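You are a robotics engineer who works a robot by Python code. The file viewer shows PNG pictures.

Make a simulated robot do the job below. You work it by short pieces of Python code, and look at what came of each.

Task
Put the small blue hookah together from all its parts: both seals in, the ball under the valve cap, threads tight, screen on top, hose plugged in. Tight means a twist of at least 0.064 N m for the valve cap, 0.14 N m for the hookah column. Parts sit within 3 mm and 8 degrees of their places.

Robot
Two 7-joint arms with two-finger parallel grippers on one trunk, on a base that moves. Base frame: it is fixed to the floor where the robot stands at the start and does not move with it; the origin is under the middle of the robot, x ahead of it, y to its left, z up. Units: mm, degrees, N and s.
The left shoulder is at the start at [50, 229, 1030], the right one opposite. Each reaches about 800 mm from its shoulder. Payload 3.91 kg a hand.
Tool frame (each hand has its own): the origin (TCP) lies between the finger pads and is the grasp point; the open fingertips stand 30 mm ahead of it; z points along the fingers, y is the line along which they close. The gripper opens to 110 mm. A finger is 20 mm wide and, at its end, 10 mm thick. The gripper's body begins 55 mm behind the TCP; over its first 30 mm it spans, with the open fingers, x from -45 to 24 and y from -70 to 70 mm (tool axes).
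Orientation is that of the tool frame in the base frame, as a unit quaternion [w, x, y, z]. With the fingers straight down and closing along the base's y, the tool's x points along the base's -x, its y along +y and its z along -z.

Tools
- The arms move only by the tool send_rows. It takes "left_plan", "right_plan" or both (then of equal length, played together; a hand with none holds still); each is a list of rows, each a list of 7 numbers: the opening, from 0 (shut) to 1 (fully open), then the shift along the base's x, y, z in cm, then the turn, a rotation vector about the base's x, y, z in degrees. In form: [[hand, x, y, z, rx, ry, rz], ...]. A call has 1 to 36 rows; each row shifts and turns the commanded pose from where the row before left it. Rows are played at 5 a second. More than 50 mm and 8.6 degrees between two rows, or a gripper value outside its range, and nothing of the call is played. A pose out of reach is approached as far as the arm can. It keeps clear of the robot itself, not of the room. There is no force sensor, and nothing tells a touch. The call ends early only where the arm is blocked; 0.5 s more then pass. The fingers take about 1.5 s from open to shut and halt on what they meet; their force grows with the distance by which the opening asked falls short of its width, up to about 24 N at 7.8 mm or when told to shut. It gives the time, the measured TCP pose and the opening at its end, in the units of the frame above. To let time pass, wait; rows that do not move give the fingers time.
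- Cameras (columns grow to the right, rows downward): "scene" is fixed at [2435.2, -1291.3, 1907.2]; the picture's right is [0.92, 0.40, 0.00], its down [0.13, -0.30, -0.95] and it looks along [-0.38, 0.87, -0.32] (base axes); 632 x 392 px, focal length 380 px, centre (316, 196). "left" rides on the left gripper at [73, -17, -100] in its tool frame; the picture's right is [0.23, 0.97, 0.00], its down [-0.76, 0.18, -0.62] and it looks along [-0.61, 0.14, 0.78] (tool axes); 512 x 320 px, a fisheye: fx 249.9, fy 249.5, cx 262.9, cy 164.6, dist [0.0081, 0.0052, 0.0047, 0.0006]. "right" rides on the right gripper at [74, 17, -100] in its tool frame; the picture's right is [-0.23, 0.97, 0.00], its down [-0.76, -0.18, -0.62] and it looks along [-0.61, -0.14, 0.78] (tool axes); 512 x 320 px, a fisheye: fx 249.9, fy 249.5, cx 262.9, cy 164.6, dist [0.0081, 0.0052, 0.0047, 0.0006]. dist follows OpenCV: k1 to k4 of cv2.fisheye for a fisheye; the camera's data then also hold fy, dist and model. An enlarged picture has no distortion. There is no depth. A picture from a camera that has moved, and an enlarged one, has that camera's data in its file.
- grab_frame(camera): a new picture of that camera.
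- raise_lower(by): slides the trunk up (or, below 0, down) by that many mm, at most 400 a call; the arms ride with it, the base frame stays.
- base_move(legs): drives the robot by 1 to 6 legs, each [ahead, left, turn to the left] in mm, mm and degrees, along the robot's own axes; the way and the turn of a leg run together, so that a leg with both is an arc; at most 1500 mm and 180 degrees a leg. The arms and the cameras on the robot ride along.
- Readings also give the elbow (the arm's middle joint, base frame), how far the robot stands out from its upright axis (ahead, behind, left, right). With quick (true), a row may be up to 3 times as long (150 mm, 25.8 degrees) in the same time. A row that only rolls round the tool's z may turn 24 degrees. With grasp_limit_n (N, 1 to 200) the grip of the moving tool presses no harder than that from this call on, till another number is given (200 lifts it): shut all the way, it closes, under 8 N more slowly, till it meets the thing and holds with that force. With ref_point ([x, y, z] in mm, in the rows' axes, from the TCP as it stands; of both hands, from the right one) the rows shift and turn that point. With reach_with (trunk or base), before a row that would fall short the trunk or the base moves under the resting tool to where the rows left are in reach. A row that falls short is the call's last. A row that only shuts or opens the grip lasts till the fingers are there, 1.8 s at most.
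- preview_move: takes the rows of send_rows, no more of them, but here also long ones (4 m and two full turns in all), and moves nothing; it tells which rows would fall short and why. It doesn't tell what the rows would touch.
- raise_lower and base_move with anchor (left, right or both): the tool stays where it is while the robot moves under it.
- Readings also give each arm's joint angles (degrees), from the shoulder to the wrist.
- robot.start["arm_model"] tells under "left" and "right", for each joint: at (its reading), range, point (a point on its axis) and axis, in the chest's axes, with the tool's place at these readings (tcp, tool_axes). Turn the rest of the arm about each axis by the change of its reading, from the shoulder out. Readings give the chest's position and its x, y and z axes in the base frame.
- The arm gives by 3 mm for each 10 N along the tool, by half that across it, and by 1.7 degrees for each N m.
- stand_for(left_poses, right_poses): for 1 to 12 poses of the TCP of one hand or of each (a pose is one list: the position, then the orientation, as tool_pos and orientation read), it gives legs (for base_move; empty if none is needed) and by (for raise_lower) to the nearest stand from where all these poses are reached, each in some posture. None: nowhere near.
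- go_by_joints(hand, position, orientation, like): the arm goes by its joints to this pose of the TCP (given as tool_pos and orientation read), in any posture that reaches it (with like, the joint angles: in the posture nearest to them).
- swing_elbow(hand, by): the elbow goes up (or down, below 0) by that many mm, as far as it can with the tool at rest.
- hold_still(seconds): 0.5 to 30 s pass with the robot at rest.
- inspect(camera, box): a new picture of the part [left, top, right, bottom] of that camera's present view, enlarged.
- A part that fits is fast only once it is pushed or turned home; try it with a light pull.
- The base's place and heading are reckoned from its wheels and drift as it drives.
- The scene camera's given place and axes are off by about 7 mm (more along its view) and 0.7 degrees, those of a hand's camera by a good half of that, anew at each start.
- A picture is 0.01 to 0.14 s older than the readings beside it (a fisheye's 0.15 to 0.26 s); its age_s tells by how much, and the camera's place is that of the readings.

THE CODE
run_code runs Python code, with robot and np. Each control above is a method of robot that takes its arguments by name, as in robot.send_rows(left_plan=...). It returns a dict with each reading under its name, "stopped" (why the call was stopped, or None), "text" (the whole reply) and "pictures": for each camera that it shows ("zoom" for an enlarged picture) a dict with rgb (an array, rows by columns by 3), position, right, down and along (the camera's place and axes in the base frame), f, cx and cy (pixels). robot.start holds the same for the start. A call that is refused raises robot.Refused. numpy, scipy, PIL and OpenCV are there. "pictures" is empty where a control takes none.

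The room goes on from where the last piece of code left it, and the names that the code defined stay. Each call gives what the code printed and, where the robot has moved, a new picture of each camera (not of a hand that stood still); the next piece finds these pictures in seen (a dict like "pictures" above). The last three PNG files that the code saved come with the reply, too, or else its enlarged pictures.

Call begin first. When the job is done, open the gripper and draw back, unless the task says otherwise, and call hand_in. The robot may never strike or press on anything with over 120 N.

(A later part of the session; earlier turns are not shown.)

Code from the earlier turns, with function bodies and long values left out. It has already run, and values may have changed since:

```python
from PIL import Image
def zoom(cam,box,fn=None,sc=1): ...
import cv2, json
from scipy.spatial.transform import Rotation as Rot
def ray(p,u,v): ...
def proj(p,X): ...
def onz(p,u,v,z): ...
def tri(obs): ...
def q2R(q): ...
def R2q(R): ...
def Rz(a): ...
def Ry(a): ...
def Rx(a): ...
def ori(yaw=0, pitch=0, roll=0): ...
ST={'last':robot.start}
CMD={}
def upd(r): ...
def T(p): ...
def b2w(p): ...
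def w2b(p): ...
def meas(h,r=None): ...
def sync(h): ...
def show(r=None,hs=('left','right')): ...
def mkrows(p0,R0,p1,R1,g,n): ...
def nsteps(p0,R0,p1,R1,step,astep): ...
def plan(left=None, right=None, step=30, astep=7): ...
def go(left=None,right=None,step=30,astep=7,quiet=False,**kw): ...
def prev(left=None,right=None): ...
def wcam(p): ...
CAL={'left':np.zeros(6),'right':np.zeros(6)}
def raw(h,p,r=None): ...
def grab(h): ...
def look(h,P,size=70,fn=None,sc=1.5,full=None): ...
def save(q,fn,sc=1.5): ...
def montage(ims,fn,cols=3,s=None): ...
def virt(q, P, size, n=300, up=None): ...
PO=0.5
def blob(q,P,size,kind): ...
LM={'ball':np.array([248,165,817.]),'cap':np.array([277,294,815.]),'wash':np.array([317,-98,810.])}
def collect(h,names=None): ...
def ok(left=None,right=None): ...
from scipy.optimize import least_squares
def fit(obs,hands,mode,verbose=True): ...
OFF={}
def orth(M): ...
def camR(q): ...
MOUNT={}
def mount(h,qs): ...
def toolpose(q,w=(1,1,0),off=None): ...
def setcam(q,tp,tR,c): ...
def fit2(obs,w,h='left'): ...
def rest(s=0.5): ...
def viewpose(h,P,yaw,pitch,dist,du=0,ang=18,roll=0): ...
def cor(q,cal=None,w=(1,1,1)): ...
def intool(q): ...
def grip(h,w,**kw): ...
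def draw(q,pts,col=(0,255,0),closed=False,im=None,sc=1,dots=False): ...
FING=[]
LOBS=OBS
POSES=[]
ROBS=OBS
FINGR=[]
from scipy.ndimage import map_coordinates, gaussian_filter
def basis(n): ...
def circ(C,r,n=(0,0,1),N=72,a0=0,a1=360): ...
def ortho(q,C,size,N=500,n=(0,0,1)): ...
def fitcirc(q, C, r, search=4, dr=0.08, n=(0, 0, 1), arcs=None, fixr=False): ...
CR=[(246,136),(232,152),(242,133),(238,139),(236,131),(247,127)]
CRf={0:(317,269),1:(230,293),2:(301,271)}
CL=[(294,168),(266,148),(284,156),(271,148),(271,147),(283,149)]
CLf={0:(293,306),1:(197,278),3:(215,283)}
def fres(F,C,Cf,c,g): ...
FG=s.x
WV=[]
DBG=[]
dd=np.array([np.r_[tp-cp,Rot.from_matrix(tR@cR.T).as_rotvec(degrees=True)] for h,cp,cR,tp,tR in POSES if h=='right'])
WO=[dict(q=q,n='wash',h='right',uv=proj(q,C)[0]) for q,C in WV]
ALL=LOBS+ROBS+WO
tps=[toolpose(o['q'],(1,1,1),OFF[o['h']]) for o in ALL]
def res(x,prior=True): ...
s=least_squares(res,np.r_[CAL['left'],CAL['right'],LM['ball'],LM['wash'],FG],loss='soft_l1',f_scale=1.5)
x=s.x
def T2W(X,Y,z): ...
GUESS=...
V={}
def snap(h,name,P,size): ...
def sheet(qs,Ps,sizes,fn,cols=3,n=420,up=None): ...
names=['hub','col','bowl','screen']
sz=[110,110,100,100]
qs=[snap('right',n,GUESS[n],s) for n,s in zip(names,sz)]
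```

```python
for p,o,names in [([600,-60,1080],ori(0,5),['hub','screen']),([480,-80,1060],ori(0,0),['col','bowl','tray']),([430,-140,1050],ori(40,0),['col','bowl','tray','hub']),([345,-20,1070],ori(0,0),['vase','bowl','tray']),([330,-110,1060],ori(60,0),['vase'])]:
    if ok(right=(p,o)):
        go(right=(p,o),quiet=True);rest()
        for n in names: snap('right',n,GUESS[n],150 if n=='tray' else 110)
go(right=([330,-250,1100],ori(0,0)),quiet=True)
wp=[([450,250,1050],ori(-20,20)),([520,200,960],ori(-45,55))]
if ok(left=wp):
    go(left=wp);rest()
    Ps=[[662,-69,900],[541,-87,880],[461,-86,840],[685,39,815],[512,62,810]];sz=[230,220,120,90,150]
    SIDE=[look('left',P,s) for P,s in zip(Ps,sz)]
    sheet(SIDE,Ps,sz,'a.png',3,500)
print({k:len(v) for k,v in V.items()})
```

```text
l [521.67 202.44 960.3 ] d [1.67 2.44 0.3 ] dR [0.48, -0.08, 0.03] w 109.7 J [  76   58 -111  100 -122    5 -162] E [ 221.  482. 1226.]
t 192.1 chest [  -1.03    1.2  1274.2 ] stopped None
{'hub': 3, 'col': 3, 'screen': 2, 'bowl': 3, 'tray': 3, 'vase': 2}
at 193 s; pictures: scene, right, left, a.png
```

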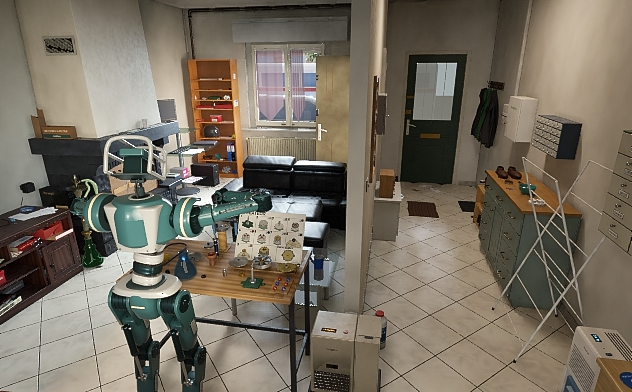

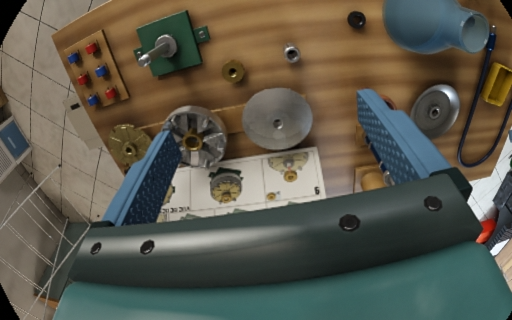

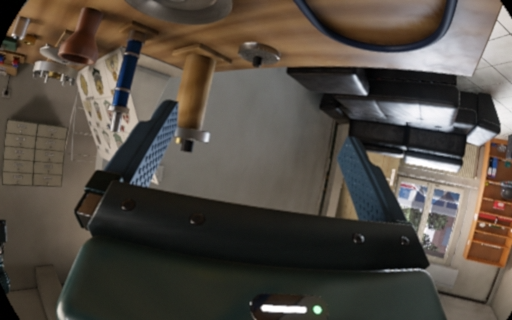

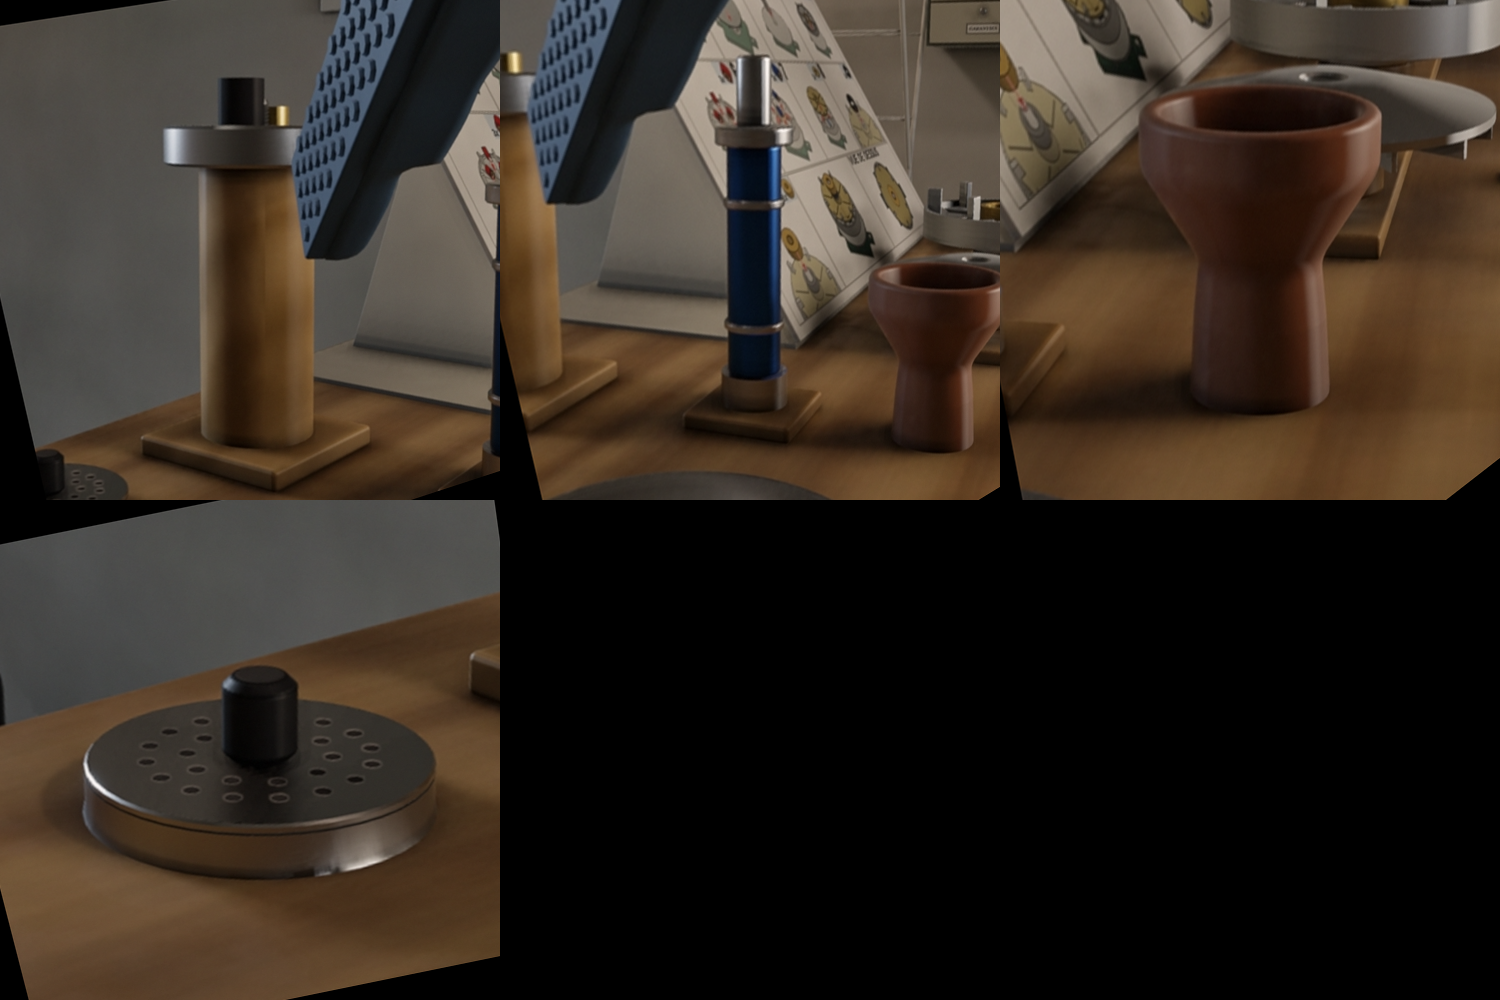

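```python
def multi(qs,C,r,search=6,dr=0.1,it=3,name='',arcs=None,dbgl=None):
    C=np.array(C,float)
    for k in range(it):
        F=[fitcirc(q,C,r,search if k==0 else 3,dr if k==0 else 0.05,arcs=arcs) for q in qs]
        X,e=tri([(q,*proj(q,f[0])[0]) for q,f in zip(qs,F)])
        r=np.median([f[1]*(q['position'][2]-X[2])/(q['position'][2]-C[2]) for q,f in zip(qs,F)]);C=X
    print(name,C,'r',np.array([f[1] for f in F]),'miss',e,'rms',np.array([f[2] for f in F]))
    if dbgl is not None: dbgl+=[f[3] for f in F]
    return C,r
def elev(q,C,z0,z1,half,ppm=4,grid=10):
    a=np.array(C[:2])-q['position'][:2];a/=np.linalg.norm(a);rt=np.array([a[1],-a[0],0])
    s=np.arange(-half,half,1/ppm)+.5/ppm;z=np.arange(z1,z0,-1/ppm)-.5/ppm;Sx,Z=np.meshgrid(s,z)
    X=np.array([C[0],C[1],0])+Sx.reshape(-1,1)*rt+Z.reshape(-1,1)*[0,0,1.]
    uv=(proj(q,X).reshape(*Z.shape,2)-PO).astype(np.float32)
    im=cv2.remap(q['rgb'],uv[...,0],uv[...,1],cv2.INTER_CUBIC)
    im=(255*(im/255.)**0.7).astype(np.uint8);ov=im.copy()
    for zz in range(int(np.ceil(z0/grid)*grid),int(z1)+1,grid):
        y=int(round((z1-zz)*ppm));cv2.line(ov,(0,y),(im.shape[1],y),(0,255,0),1);cv2.putText(im,str(zz),(0,y-2),0,0.4,(255,255,0),1);cv2.putText(ov,str(zz),(0,y-2),0,0.4,(255,255,0),1)
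    for ss in range(-int(half//grid)*grid,int(half)+1,grid):
        x=int(round((ss+half)*ppm));cv2.line(ov,(x,0),(x,im.shape[0]),(255,0,0) if ss==0 else (0,255,0),1)
    return cv2.addWeighted(im,0.7,ov,0.3,0)
D=[];G={}
G['hub']=multi(V['hub'],[663,-71,957],40,8,name='hub',dbgl=D)
G['bowl']=multi(V['bowl'],[460,-89,872],27,8,0.15,name='bowl',dbgl=D)
G['tray']=multi(V['tray'],[512,62,815],60,8,0.15,name='tray',dbgl=D)
G['col']=multi(V['col'],[540,-90,930],17,8,0.15,name='collar',dbgl=D)
G['screen']=multi(V['screen'],[684,41,811],31,8,name='screen',dbgl=D)
G['vase']=multi(V['vase'],[321,6,945],28,8,0.15,name='vase',dbgl=D)
montage(D,'a.png',6,250)
```

```text
hub [664.59 -80.03 956.81] r [41.08 41.12 42.52] miss [0.2, 0.6, 0.8] rms [0.1  0.15 0.32]
bowl [460.1  -93.73 872.12] r [23.61 23.73 23.79] miss [0.2, 0.3, 0.5] rms [0.11 0.14 0.14]
tray [513.35  58.47 813.57] r [63.07 62.42 62.99] miss [0.5, 0.3, 0.5] rms [0.2  0.34 0.36]
collar [539.49 -90.42 933.71] r [15.98 16.18 16.76] miss [0.3, 0.5, 0.2] rms [0.13 0.09 0.14]
screen [692.84  32.39 805.8 ] r [32.39 32.55] miss [0.1, 0.1] rms [0.08 0.08]
vase [318.75   3.32 949.96] r [26.09 25.99] miss [0.5, 0.5] rms [0.1  0.08]
at 193 s; pictures: a.png
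```

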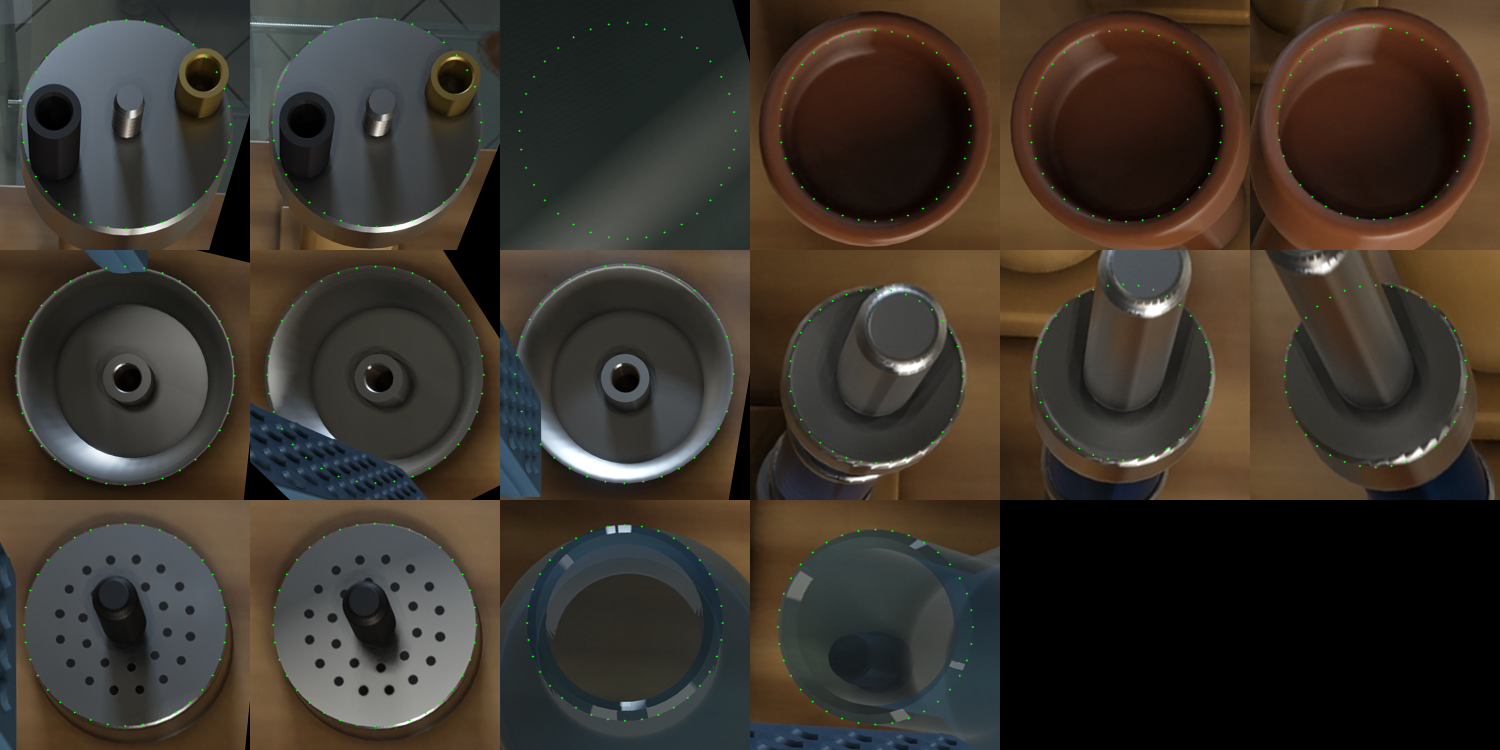

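```python
V['hub']=V['hub'][:2]
G['hub']=multi(V['hub'],[664,-80,957],41,3,name='hub')
montage([elev(SIDE[0],G['hub'][0],790,990,50),elev(SIDE[1],G['col'][0],790,990,30),elev(SIDE[2],G['bowl'][0],790,890,40,8),elev(SIDE[3],G['screen'][0],790,840,40,8)],'a.png',4)
wp=[([420,330,1000],ori(-60,30)),([330,330,930],ori(-90,50))]
for i in range(1):
    if ok(left=wp):
        go(left=wp);rest()
```

```text
hub [666.   -80.55 955.41] r [41.68 41.77] miss [0.2, 0.2] rms [0.1  0.17]
PREVIEW: left hand would fall short: row 1, 2, 3, 4 (row 1: joint 3 at its end (1 is at the shoulder); short by 39.0 mm and 7.0 degrees; another posture of the arm reaches the last pose; with reach_with the robot looks for a place from which the rows are in reach)
at 193 s; pictures: scene
```

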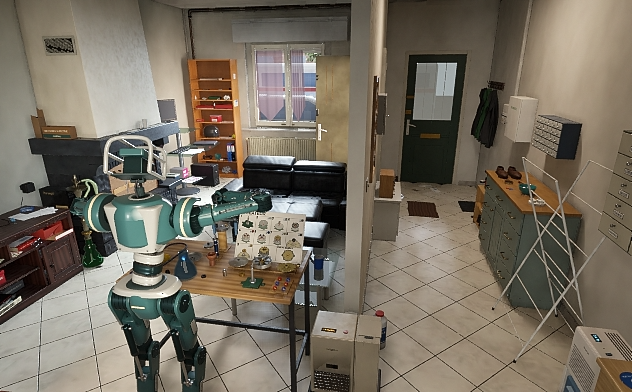

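```python
def hcat(ims,fn):
    H=max(i.shape[0] for i in ims)
    Image.fromarray(np.hstack([np.pad(i,((0,H-i.shape[0]),(0,4),(0,0))) for i in ims])).save(fn)
hcat([elev(SIDE[0],G['hub'][0],790,990,50),elev(SIDE[1],G['col'][0],790,990,30),elev(SIDE[2],G['bowl'][0],790,890,36,7),elev(SIDE[3],G['screen'][0],790,840,38,5)],'b.png')
```

```text
at 193 s; pictures: b.png
```

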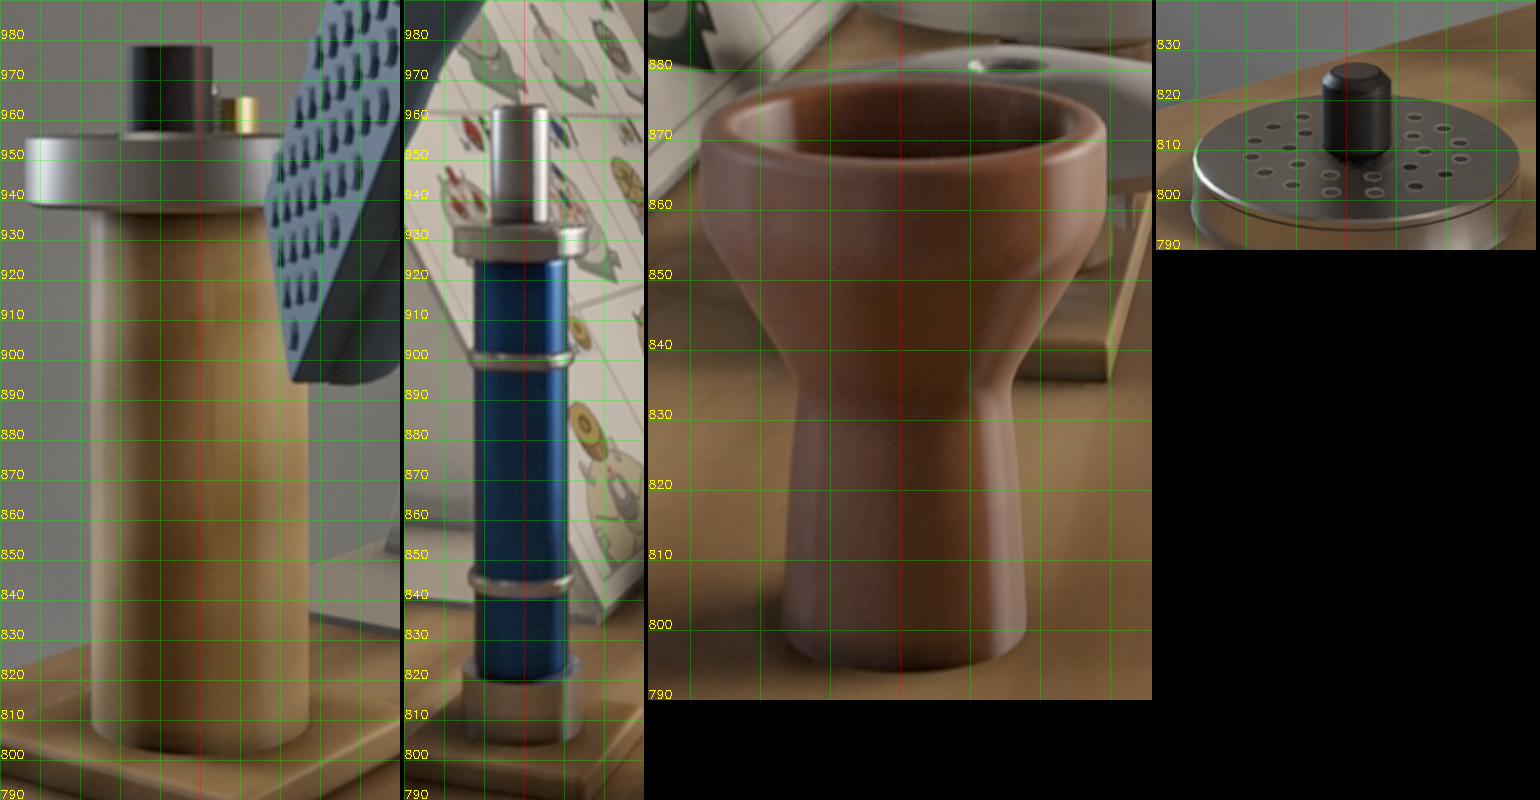

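```python
GUESS.update(vase=np.array([318.7,3.3,950]),wseal=np.array([256,127,815.]),bseal=np.array([318,138,810.]),cap=np.array([277,302,812.]),ball=LM['ball'],plug=np.array([350,205,810.]))
go(left=[([450,230,1030],ori(-20,20)),([360,200,980],ori(0,-15))],quiet=True)
for p,o,names in [([345,160,940],ori(0,-15),['wseal','bseal','plug','ball']),([350,290,920],ori(10,-15),['cap','plug']),([300,260,920],ori(90,-15),['cap']),([330,250,920],ori(90,-45),['wseal','bseal','plug','ball']),([330,300,900],ori(90,-75),['wseal','bseal','plug','ball','vase'])]:
    if ok(left=(p,o)):
        go(left=(p,o));rest()
        for n in names: snap('left',n,GUESS[n],{'vase':130,'wseal':85,'plug':80}.get(n,55))
print({k:len(v) for k,v in V.items()})
ims=[virt(q,GUESS[n],{'vase':130,'wseal':85,'plug':80}.get(n,55),330) for n in ('wseal','bseal','plug','cap','ball') for q in V[n]]
montage(ims,'a.png',4)
```

```text
l [345.62 161.29 937.5 ] d [ 0.62  1.29 -2.5 ] dR [0.45, 0.44, 0.19] w 109.7 J [  82   41 -109  109  -90   75 -112] E [ 292.  420. 1235.]
t 196.4 chest [  -0.77    1.03 1275.7 ] stopped None
l [349.55 292.23 919.  ] d [-0.45  2.23 -1.  ] dR [0.28, 0.44, -0.1] w 109.7 J [  81   60 -112  106  -90   72 -126] E [ 214.  489. 1243.]
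t 198.3 chest [  -0.67    1.   1275.5 ] stopped None
l [301.59 262.04 919.5 ] d [ 1.59  2.04 -0.5 ] dR [-0.26, 0.25, 0.21] w 109.7 J [  76   75 -112  125 -105   52  -39] E [ 142.  525. 1241.]
t 201.6 chest [  -0.85   -0.09 1272.7 ] stopped None
l [333.02 251.79 918.  ] d [ 3.02  1.79 -2.  ] dR [-0.26, 0.13, 0.03] w 109.7 J [  64   76 -104  108  -52   40  -93] E [ 133.  523. 1228.]
t 203.5 chest [  -0.95   -0.06 1272.7 ] stopped None
l [330.5  303.59 899.3 ] d [ 0.5   3.59 -0.7 ] dR [-0.17, 0.04, -0.42] w 109.7 J [  47   68  -98   77   -7   70 -139] E [ 144.  511. 1178.]
t 205.5 chest [  -1.     -0.26 1272.7 ] stopped None
{'hub': 2, 'col': 3, 'screen': 2, 'bowl': 3, 'tray': 3, 'vase': 2, 'wseal': 3, 'bseal': 3, 'plug': 4, 'ball': 3, 'cap': 2}
at 206 s; pictures: scene, left, a.png
```

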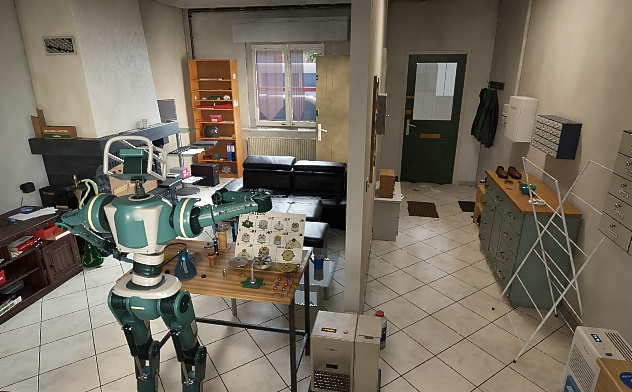

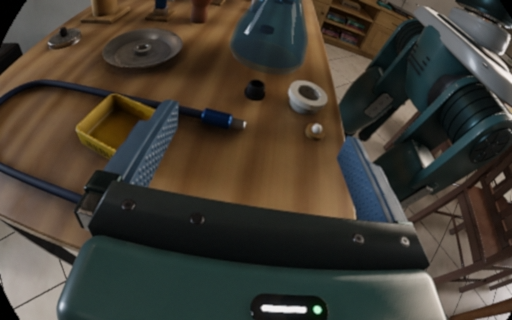

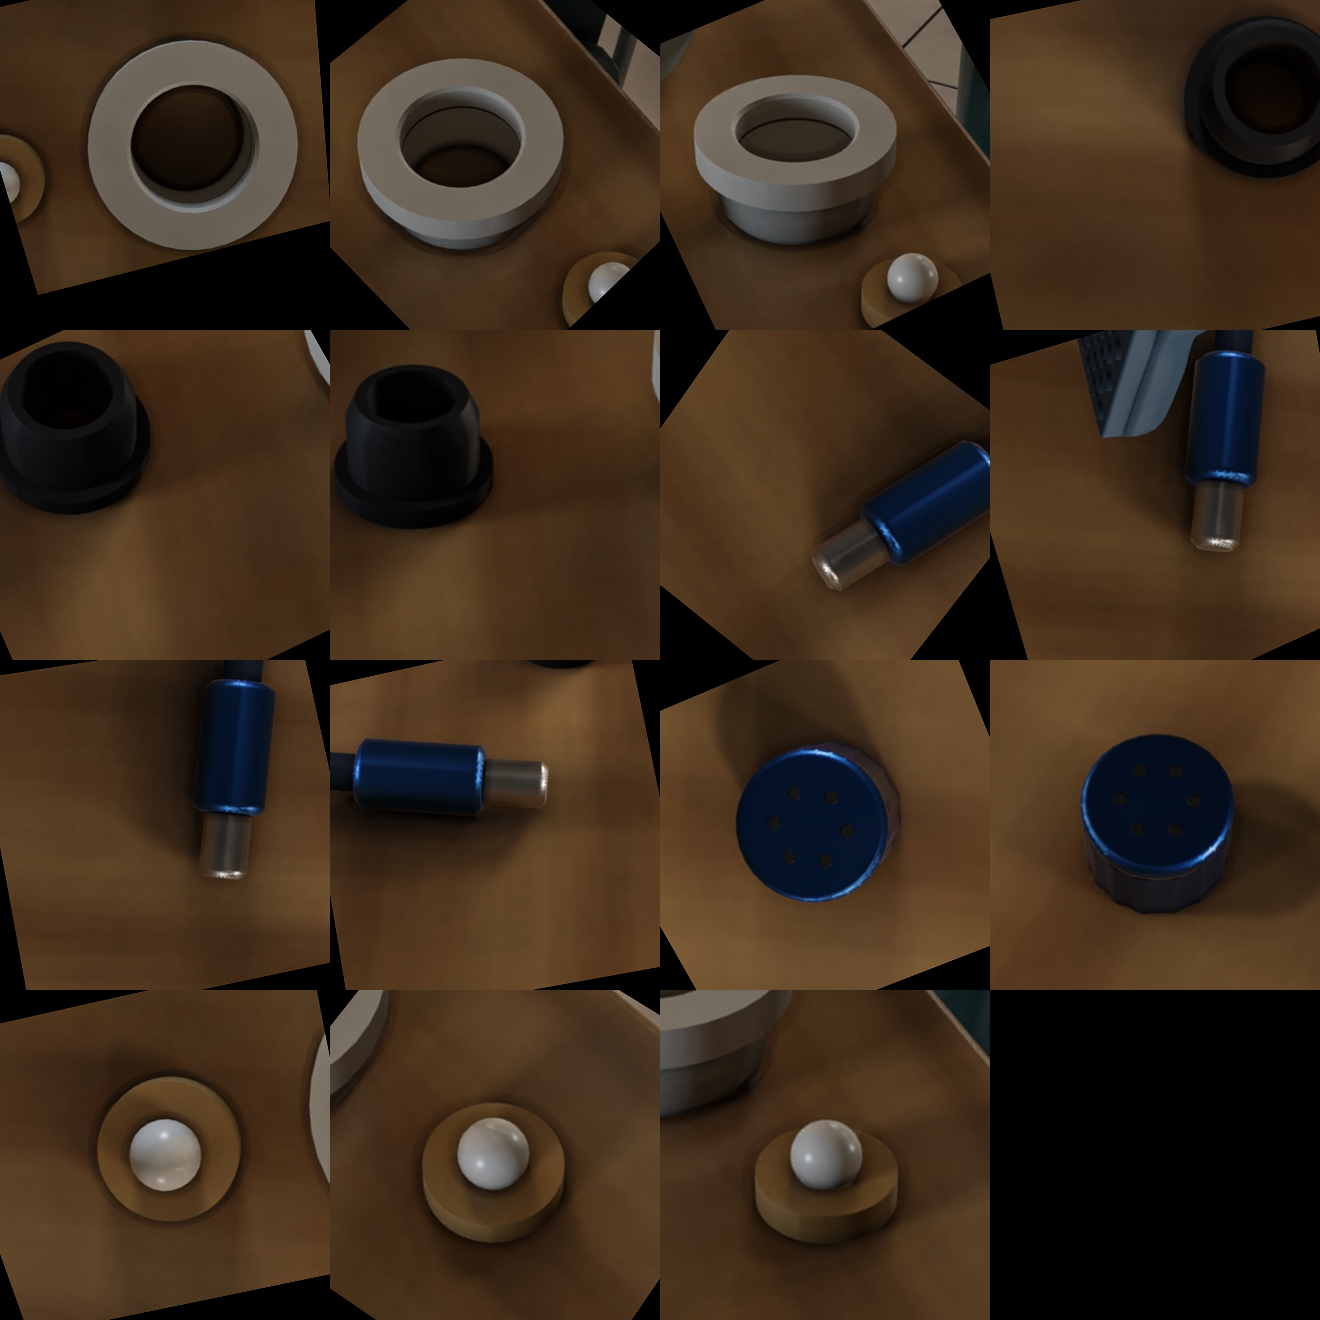

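```python
D=[]
G['wseal']=multi(V['wseal'],[258,129,824],26,7,name='wseal',dbgl=D)
multi(V['wseal'],G['wseal'][0],16,2,name='wseal in',dbgl=D)
G['cap']=multi(V['cap'],[275,302,818],12.3,5,name='cap',dbgl=D)
qb=look('left',[333,122,810],55);V['bseal'][2]=qb
G['bseal']=multi(V['bseal'],[334,122,818],9.5,6,name='bseal',dbgl=D)
montage(D,'a.png',6,250)
hcat([elev(V['wseal'][2],G['wseal'][0],785,845,32,7),elev(qb,G['bseal'][0],785,845,20,7),elev(V['ball'][2],LM['ball'],785,845,18,7),elev(V['cap'][1],G['cap'][0],775,845,18,7)],'b.png')
```

```text
wseal [261.26 119.68 815.6 ] r [27.12 26.07 26.17] miss [0.6, 0.4, 0.2] rms [0.13 0.09 0.13]
wseal in [260.85 118.98 817.59] r [15.83 15.78 15.61] miss [1.0, 2.3, 1.6] rms [0.03 0.03 0.08]
cap [277.79 302.43 822.32] r [12.27 11.65] miss [0.3, 0.3] rms [0.1 0.1]
bseal [330.33 117.66 817.11] r [9.61 9.8  9.77] miss [1.1, 0.5, 0.6] rms [0.09 0.04 0.04]
at 206 s; pictures: a.png, b.png
```

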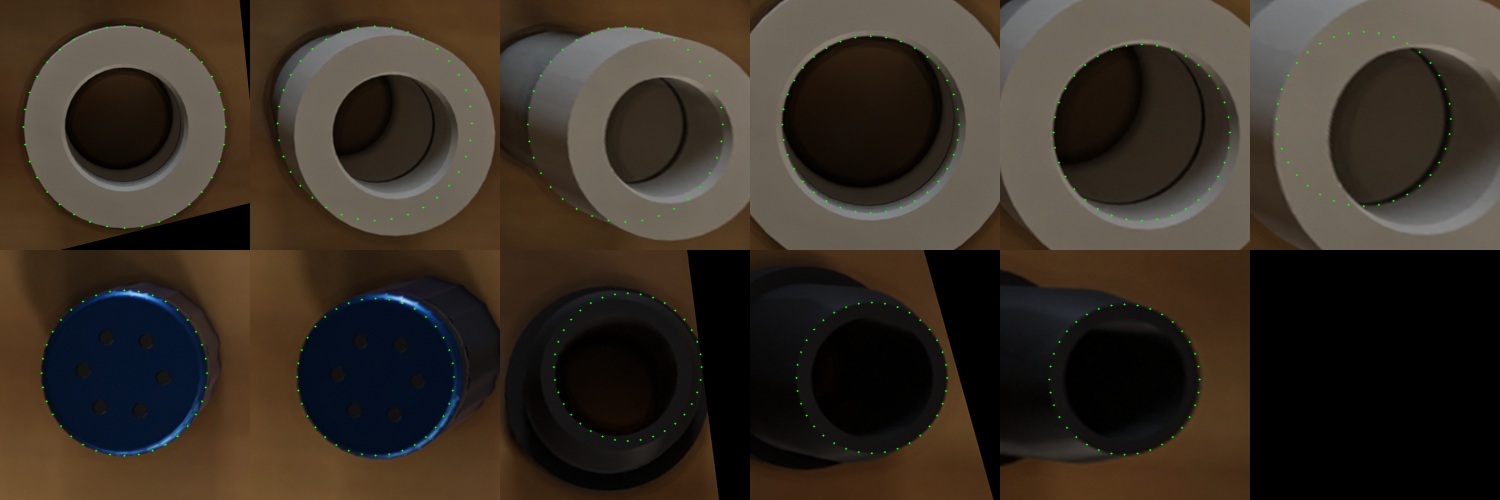

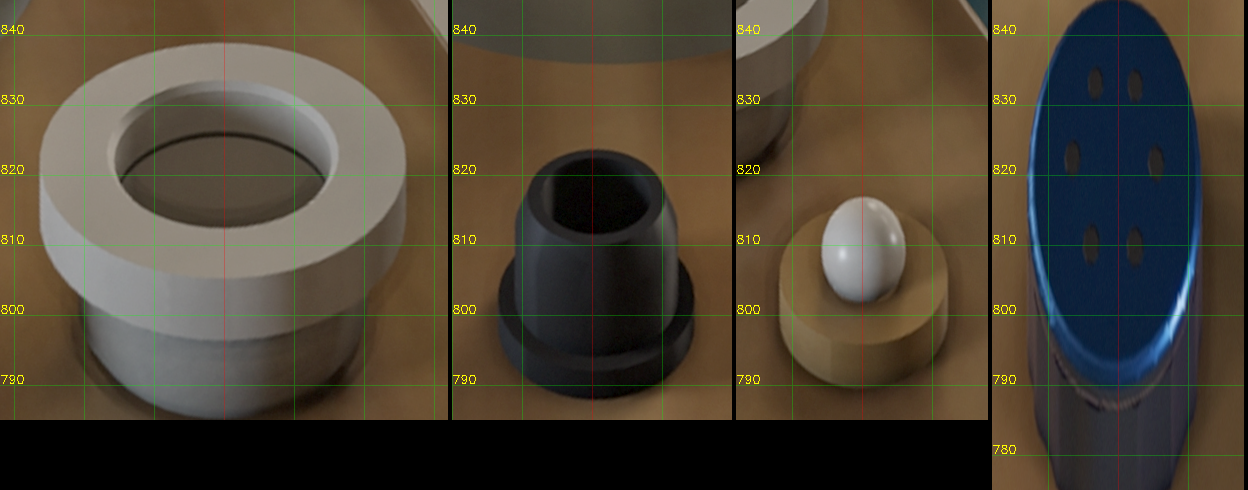

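```python
C,rr,e,dbg=fitcirc(V['wseal'][0],[261.2,119.5,823.6],26,3);print(C,rr,e)
G['wseal']=(C,rr)
for h in ('left','right'):
    CMD[h][0]=CMD[h][0]+OFF[h][:3];CMD[h][1]=Rot.from_rotvec(np.radians(OFF[h][3:])).as_matrix()@CMD[h][1];OFF[h]=np.zeros(6)
TIP=29.5
wp=[([330,260,940],ori(90,-30)),([300,190,940],ori(40,-10)),([C[0],C[1],880],ori(-25,0),66/110)]
if ok(left=wp):
    go(left=wp);rest()
    q=look('left',C,100);C2,rr,e,dbg=fitcirc(q,C,26,3);print(C2,rr,e,q['TP'])
    montage([q,dbg],'a.png')
```

```text
[261.88 120.46 823.6 ] 26.248050889984327 0.12559871463585776
l [263.63 121.06 879.6 ] d [ 1.74  0.59 -0.4 ] dR [0.26, -0.01, -0.15] w 65.9 J [  76   34 -122  125 -125   67 -102] E [ 305.  389. 1201.]
t 211.4 chest [  -1.81    0.58 1275.3 ] stopped None
[261.04 120.72 823.6 ] 26.058680315363965 0.051663594665930734 [263.12 120.21 879.52]
at 212 s; pictures: scene, left, a.png
```

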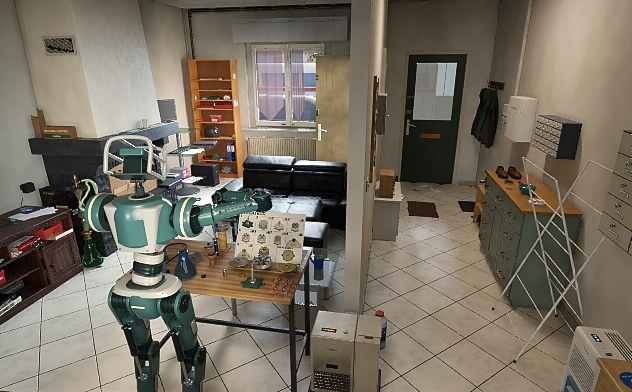

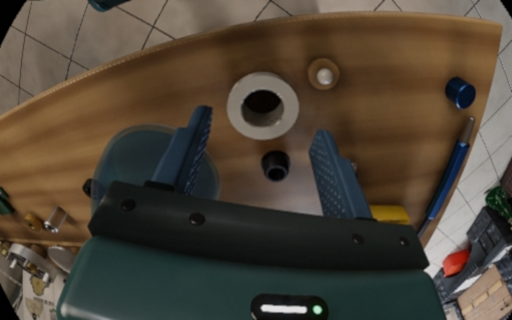

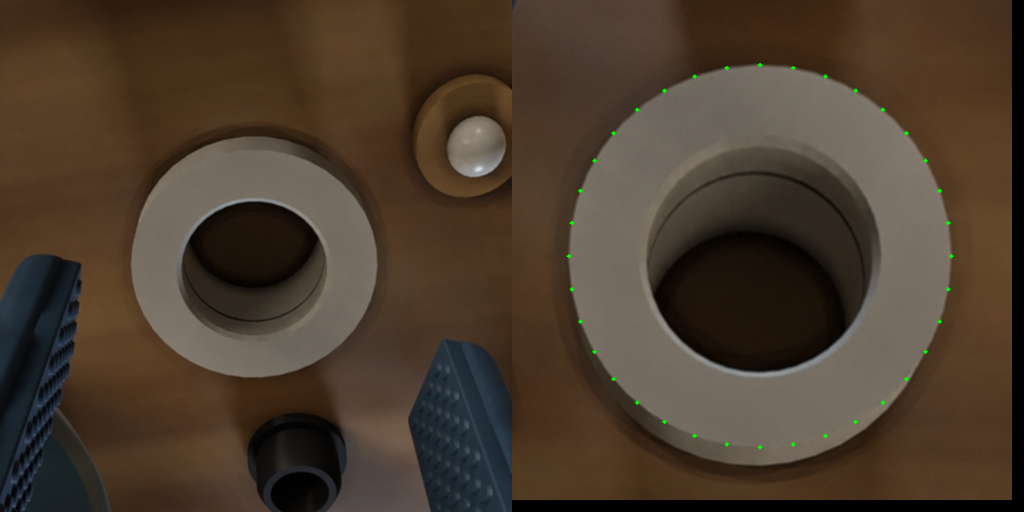

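```python
go(left=([260.0,120.5,846.0],None),step=15);rest()
q=look('left',C,90);C2,rr,e,dbg=fitcirc(q,C,26,3);print(C2,rr,e,q['TP'],q['TR'].T@(C2-q['TP']))
print(grip('left',0));rest()
go(left=([260,120.5,880],None),step=12);rest()
q2=look('left',[261,120.5,857.6],90);C3,rr,e,dbg=fitcirc(q2,[261,120.5,857.6],26,3);print(C3,rr,e,q2['TR'].T@(C3-q2['TP']))
montage([q,q2,dbg],'a.png')
```

```text
l [259.98 120.15 844.5 ] d [-0.02 -0.35 -1.5 ] dR [0.21, 0.1, 0.1] w 65.9 J [  73   32 -125  120 -129   63 -102] E [ 305.  380. 1180.]
t 212.8 chest [  -1.11    0.08 1274.6 ] stopped None
[261.49 119.74 823.6 ] 26.24468116386565 0.03662863405919362 [260.   120.04 845.26] [-1.51  0.32 21.66]
49.7
l [260.31 121.82 878.  ] d [ 0.31  1.32 -2.  ] dR [0.21, 0.1, 0.1] w 49.7 J [  77   33 -123  126 -125   66 -102] E [ 304.  387. 1201.]
t 215.9 chest [  -1.11    0.08 1274.6 ] stopped None
[261.36 120.73 857.6 ] 26.10761424742219 0.12011837003368293 [-1.11  0.09 21.29]
at 216 s; pictures: scene, left, a.png
```

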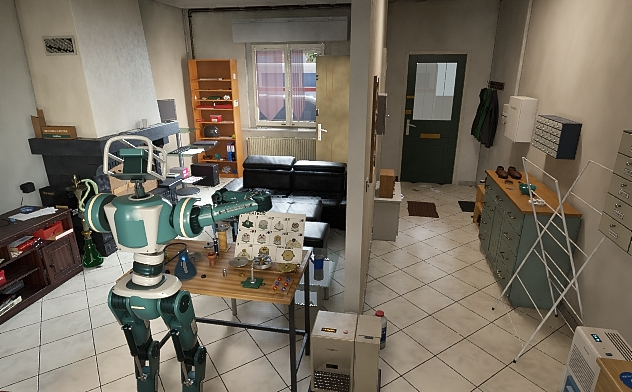

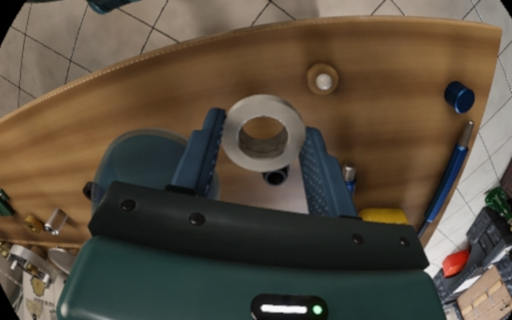

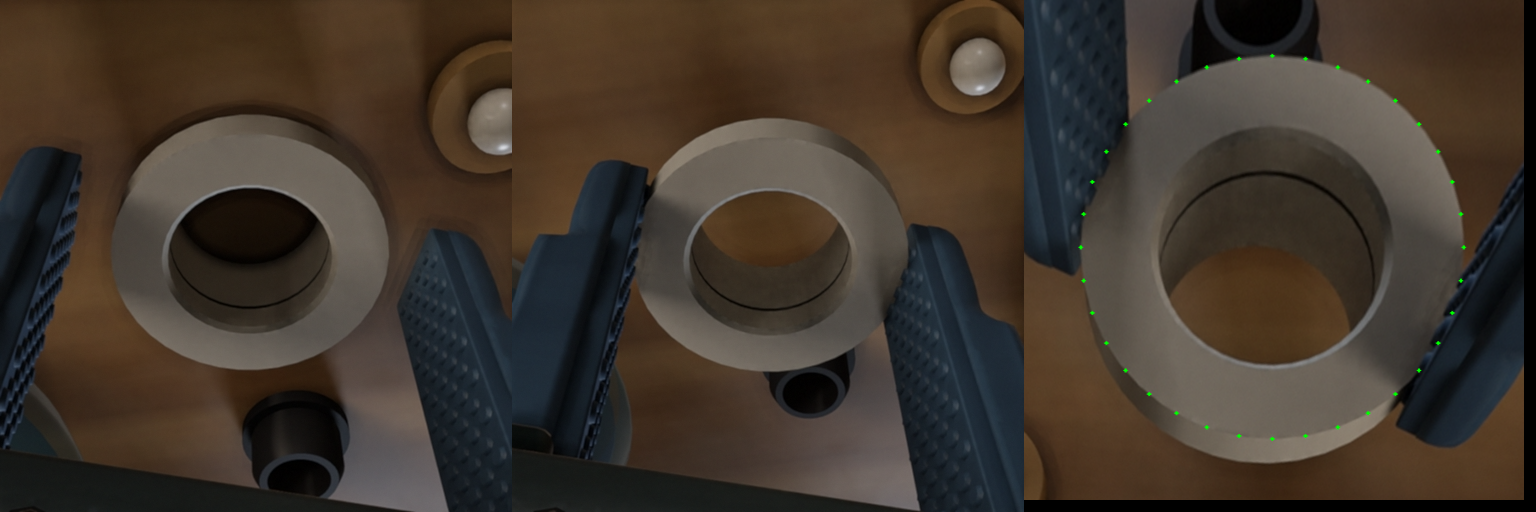

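```python
def camto(h,cp,tg,side,ang=18):
    # side: world direction in which the camera lies from the gripper (tool +x)
    t=MOUNT[h][0]+CAL[h][:3];a=np.array(tg,float)-cp;a/=np.linalg.norm(a)
    s=np.array(side,float);s=s-a*(s@a);s/=np.linalg.norm(s);an=np.radians(ang)
    z=a*np.cos(an)+s*np.sin(an);x=s*np.cos(an)-a*np.sin(an);R=np.c_[x,np.cross(z,x),z]
    return np.array(cp,float)-R@t,R
VC=G['vase'][0].copy()
go(left=[([262,120,1020],None),([VC[0]-1.2,VC[1],1020],ori(0,0))],step=25)
for side in [(1,0,0),(-1,0,0),(0,0,-1),(-1,0,-1)]:
    p,o=camto('right',[320,-230,975],[319,3,955],side);print(side,p,p-190*o[:,2]);print(ok(right=([p[0],p[1]-30,p[2]+40],o)))
```

```text
l [ 318.51    1.67 1020.4 ] d [ 0.95 -1.65  0.4 ] dR [0.45, 0.35, 0.35] w 49.7 J [  91   15 -103  115  -95   78  -79] E [ 353.  295. 1275.]
t 219.4 chest [  -0.95   -0.06 1274.7 ] stopped None
(1, 0, 0) [ 284.32 -115.68  981.64] [ 226.38 -295.97  997.11]
PREVIEW: right hand would fall short: row 1, 2, 3, 4, 5, 6, 7 (row 1: joint 4 at its end (1 is at the shoulder); short by 3.0 mm and 3.0 degrees; another posture of the arm reaches the last pose; with reach_with the robot looks for a place from which the rows are in reach)
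False
(-1, 0, 0) [ 354.71 -118.18  948.95] [ 414.2  -297.97  964.38]
True
(0, 0, -1) [ 335.89 -113.85 1000.36] [ 336.64 -288.87 1074.31]
PREVIEW: right hand would fall short: row 3, 4, 5 (row 3: joint 7 at its end (1 is at the shoulder); short by 7.0 mm and 7.0 degrees; another posture of the arm reaches the last pose; with reach_with the robot looks for a place from which the rows are in reach)
False
(-1, 0, -1) [ 356.01 -115.64  978.47] [ 398.37 -291.96 1035.21]
PREVIEW: right hand would fall short: row 3, 4 (row 3: joint 7 at its end (1 is at the shoulder); short by 17.0 mm and 11.0 degrees; another posture of the arm reaches the last pose; with reach_with the robot looks for a place from which the rows are in reach)
False
at 219 s; pictures: scene, left
```

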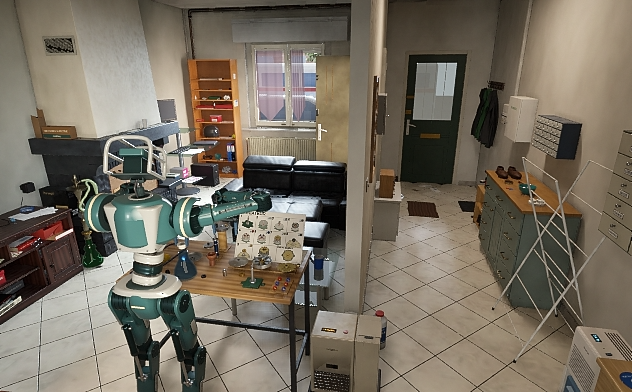

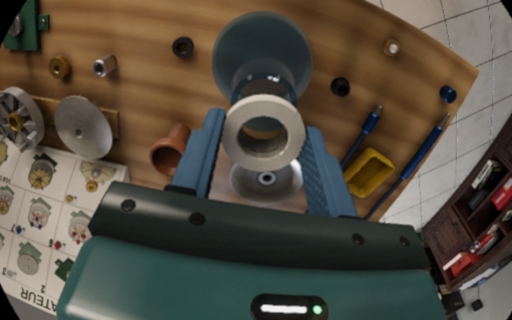

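```python
p,o=camto('right',[315,-255,990],[319,3,965],(-1,0,0));print(p,p-190*o[:,2])
OBSV=(p,o)
wp=[(p+[0,-20,70],o),(p,o)]
if ok(right=wp):
    go(right=wp)
    go(left=([VC[0]-1.2,VC[1]+0.5,1001],None),step=12);rest()
    qr=look('right',[319,3,960],100);ql=look('left',[319,3,958],95)
    print(ql['TP'])
    im=draw(ql,circ(VC,26.05),closed=True)
    hcat([elev(qr,VC,915,1000,40,7),im],'a.png')
```

```text
[ 351.94 -144.18  962.79] [ 407.86 -324.92  980.31]
PREVIEW: right hand would fall short: row 5 (row 5: joint 6, 7 at its end (1 is at the shoulder); short by 13.0 mm and 0.0 degrees; another posture of the arm reaches the last pose; with reach_with the robot looks for a place from which the rows are in reach)
at 219 s; pictures: scene
```

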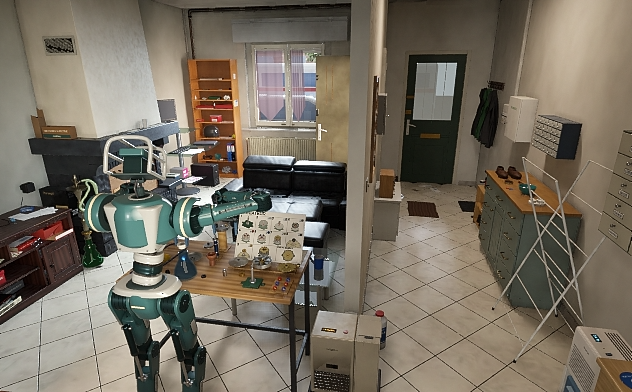

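```python
AM=robot.start['arm_model']
def fk(h,J,cz=1274.,pts=False):
    m=AM[h];R=np.eye(3);t=np.zeros(3);P=[]
    for i in range(7):
        a=np.array(m['axis'][i],float);a/=np.linalg.norm(a);p=np.array(m['point'][i],float)
        P.append(R@p+t+[0,0,cz])
        Ri=Rot.from_rotvec(a*np.radians(J[i]-m['at'][i])).as_matrix()
        t=R@(p-Ri@p)+t;R=R@Ri
    out=R@np.array(m['tcp'])+t+[0,0,cz],R@orth(np.array(m['tool_axes']).T)
    return out+(np.array(P),) if pts else out
for h in ('left','right'):
    p,R=fk(h,ST['last'][h+'_joint angles']);m=meas(h);print(p-m[0],Rot.from_matrix(R@m[1].T).as_rotvec(degrees=True))
def ik(h,p,R,J0=None,cz=1274.,reg=0.02):
    rg=np.array(AM[h]['range']);J0=np.clip(np.array(ST['last'][h+'_joint angles'] if J0 is None else J0,float),rg[:,0]+1.01,rg[:,1]-1.01)
    def f(J):
        a,b=fk(h,J,cz);u=(J-rg.mean(1))/(np.diff(rg)[:,0]/2)
        return np.r_[(a-p),Rot.from_matrix(b@R.T).as_rotvec(degrees=True)*3,reg*(J-J0)*0.3,0.6*u**5]
    s=least_squares(f,J0,bounds=(rg[:,0]+1,rg[:,1]-1),max_nfev=80)
    return s.x,float(np.linalg.norm(s.fun[:6]))
def iks(h,p,R,n=12,cz=1274.):
    rg=np.array(AM[h]['range']);rs=np.random.RandomState(0);out=[]
    for i in range(n):
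        J0=np.r_[80,50,-90,100,rs.uniform(-160,160),rs.uniform(-90,90),rs.uniform(-160,160)] if i%2 else np.r_[30,30,-50,100,rs.uniform(-160,160),rs.uniform(-90,90),rs.uniform(-160,160)]
        J,e=ik(h,np.array(p,float),R,J0,cz,0.002)
        if e<1 and not any(np.abs(J-k).max()<15 for k in out): out.append(J)
    for J in out: print('  ',J.round(),'elbow',fk(h,J,cz,True)[2][3].round())
    return out
for side in [(-1,0,0),(-1,0,-1),(0,0,-1),(1,0,0),(1,0,1),(1,0,-1)]:
    p,o=camto('right',[315,-255,980],[319,3,960],side);print(side,p,p-190*o[:,2]);iks('right',p,o,8)
```

```text
[ 0.73 -0.15 -1.46] [-0.04  0.05 -0.12]
[-0.25 -0.73 -2.12] [-0.11  0.04 -0.2 ]
(-1, 0, 0) [ 351.95 -143.68  954.93] [ 407.86 -324.72  968.97]
   [  61.   52. -107.   84.   -4.   69.  139.] elbow [ 229. -460. 1169.]
   [ 50.  53. -91.  84. -15.  70. 147.] elbow [ 206. -464. 1143.]
   [  80.   43. -140.   84. -161.  -71.  -58.] elbow [ 280. -431. 1220.]
   [ 24.  46. -50.  84. 140. -78. -16.] elbow [ 152. -443. 1074.]
(-1, 0, -1) [ 353.25 -141.41  984.46] [ 392.06 -318.99 1039.78]
   [ 55.  61. -90. 100. -26.  55. 117.] elbow [ 188. -491. 1179.]
   [ 33.  58. -60. 100. -42.  62. 129.] elbow [ 155. -482. 1128.]
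   [ 32.  58. -59. 100. 137. -62. -51.] elbow [ 155. -482. 1127.]
(0, 0, -1) [ 333.18 -139.4  1006.32] [ 330.46 -315.   1078.82]
   [ 38.  70. -70. 117. -42.  38.  89.] elbow [ 131. -515. 1182.]
   [ 24.  68. -53. 117. -51.  43.  95.] elbow [ 115. -509. 1157.]
(1, 0, 0) [ 281.56 -140.06  987.53] [ 220.06 -319.29 1001.42]
   [ -4.  71. -49. 121.   2.  30. -58.] elbow [  56. -517. 1158.]
   [  9.  73. -64. 121.  13.  30. -68.] elbow [  76. -521. 1171.]
   [-19.  63. -29. 121. -21.  31. -38.] elbow [  17. -501. 1128.]
   [  55.   73. -116.  121. -142.  -36.   91.] elbow [ 131. -521. 1206.]
   [-26.  56. -19. 121. 144. -35. 154.] elbow [ -10. -483. 1105.]
(1, 0, 1) [ 280.25 -142.33  958.  ] [ 235.87 -325.03  930.61]
   [-12.  55. -37. 105. -15.  52. -91.] elbow [  27. -476. 1087.]
   [   7.   63.  -63.  105.    6.   51. -108.] elbow [  79. -497. 1120.]
   [  52.   63. -119.  105. -145.  -58.   49.] elbow [ 168. -496. 1168.]
   [-25.  30.  -6. 105. 131. -66. 116.] elbow [ -45. -383. 1021.]
(1, 0, -1) [ 303.43 -138.84 1007.57] [ 259.09 -315.14 1062.84]
   [ 19.  76. -62. 127. -25.  21.  22.] elbow [  88. -526. 1192.]
   [ -4.  70. -35. 127. -46.  27.  40.] elbow [  58. -517. 1158.]
   [  89.   73. -139.  127. -149.  -22.  151.] elbow [ 155. -521. 1256.]
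at 219 s; pictures: none, as the robot has not moved
```

```python
p,o=camto('right',[315,-255,980],[319,3,960],(1,0,-1));OBSV=(p,o)
wp=[([340,-250,1080],ori(-80,0)),([340,-230,1050],ori(-160,0)),(p+[0,-20,15],o),(p,o)]
if ok(right=wp):
    go(right=wp,astep=8)
    go(left=([VC[0]-1.2,VC[1]+0.5,1001],None),step=12);rest()
    qr=look('right',[319,3,960],100);ql=look('left',[319,3,958],95)
    print(ql['TP'])
    im=draw(ql,circ(VC,26.05),closed=True)
    hcat([elev(qr,VC,915,1000,40,7),im],'a.png')
```

```text
r [ 302.75 -140.55 1006.9 ] d [-0.68 -1.71 -0.67] dR [0.11, -0.06, 0.3] w 110.0 J [  56   77 -103  126    3   20   -4] E [ 118. -525. 1228.]
t 226.8 chest [  -1.48   -0.54 1277.6 ] stopped None
l [ 319.73    2.38 1000.3 ] d [ 2.17 -1.44 -0.7 ] dR [0.45, 0.35, 0.19] w 49.7 J [  89   15 -106  114  -97   76  -79] E [ 353.  289. 1268.]
t 227.5 chest [  -1.14   -0.43 1277.6 ] stopped None
[ 318.53    2.76 1000.88]
at 228 s; pictures: scene, right, left, a.png
```

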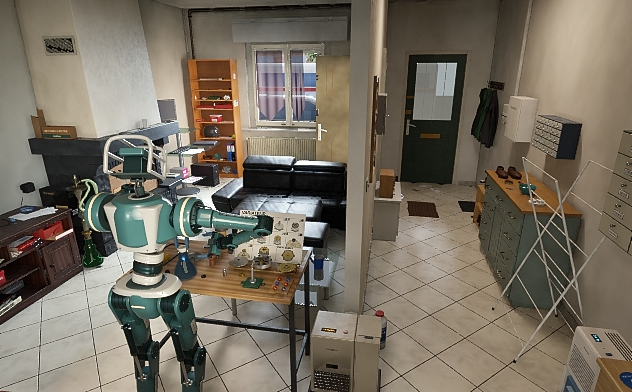

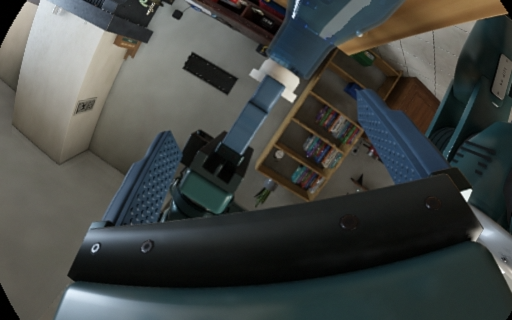

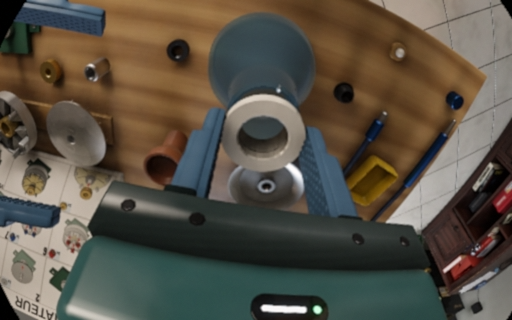

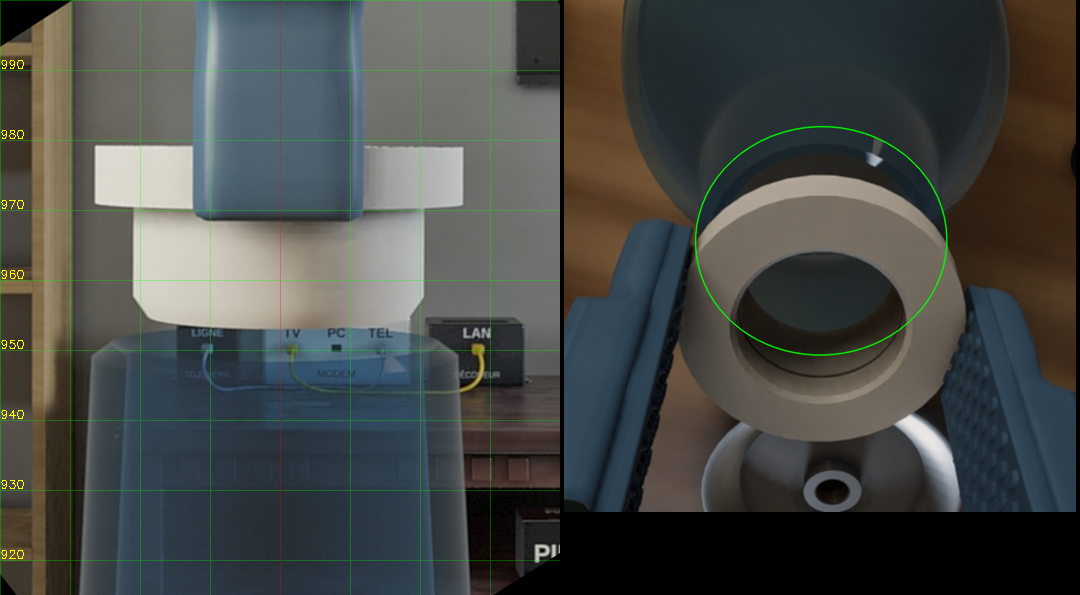

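```python
def rel(h,d,step=8,quiet=True,R=None,**kw):
    return go(**{h:(CMD[h][0]+np.array(d,float),R)},step=step,quiet=quiet,**kw)
def zerr(h):
    q=grab(h);tp,_=toolpose(q,(1,1,0));return tp-CMD[h][0]
ims=[]
for d in ([-0.5,0.3,-8],[0,0,-7],[0,0,-6]):
    rel('left',d,3);rest();print(CMD['left'][0],zerr('left'),ST['last']['left_grip_width'])
    ims.append(elev(look('right',[319,3,955],90),VC,925,985,34,7))
hcat(ims,'a.png')
```

```text
[317.05   4.12 993.  ] [ 1.75 -1.41  0.17] 49.7
[317.05   4.12 986.  ] [ 0.72 -0.47 -0.44] 49.7
[317.05   4.12 980.  ] [1.49 0.19 0.8 ] 49.7
at 232 s; pictures: scene, left, a.png
```

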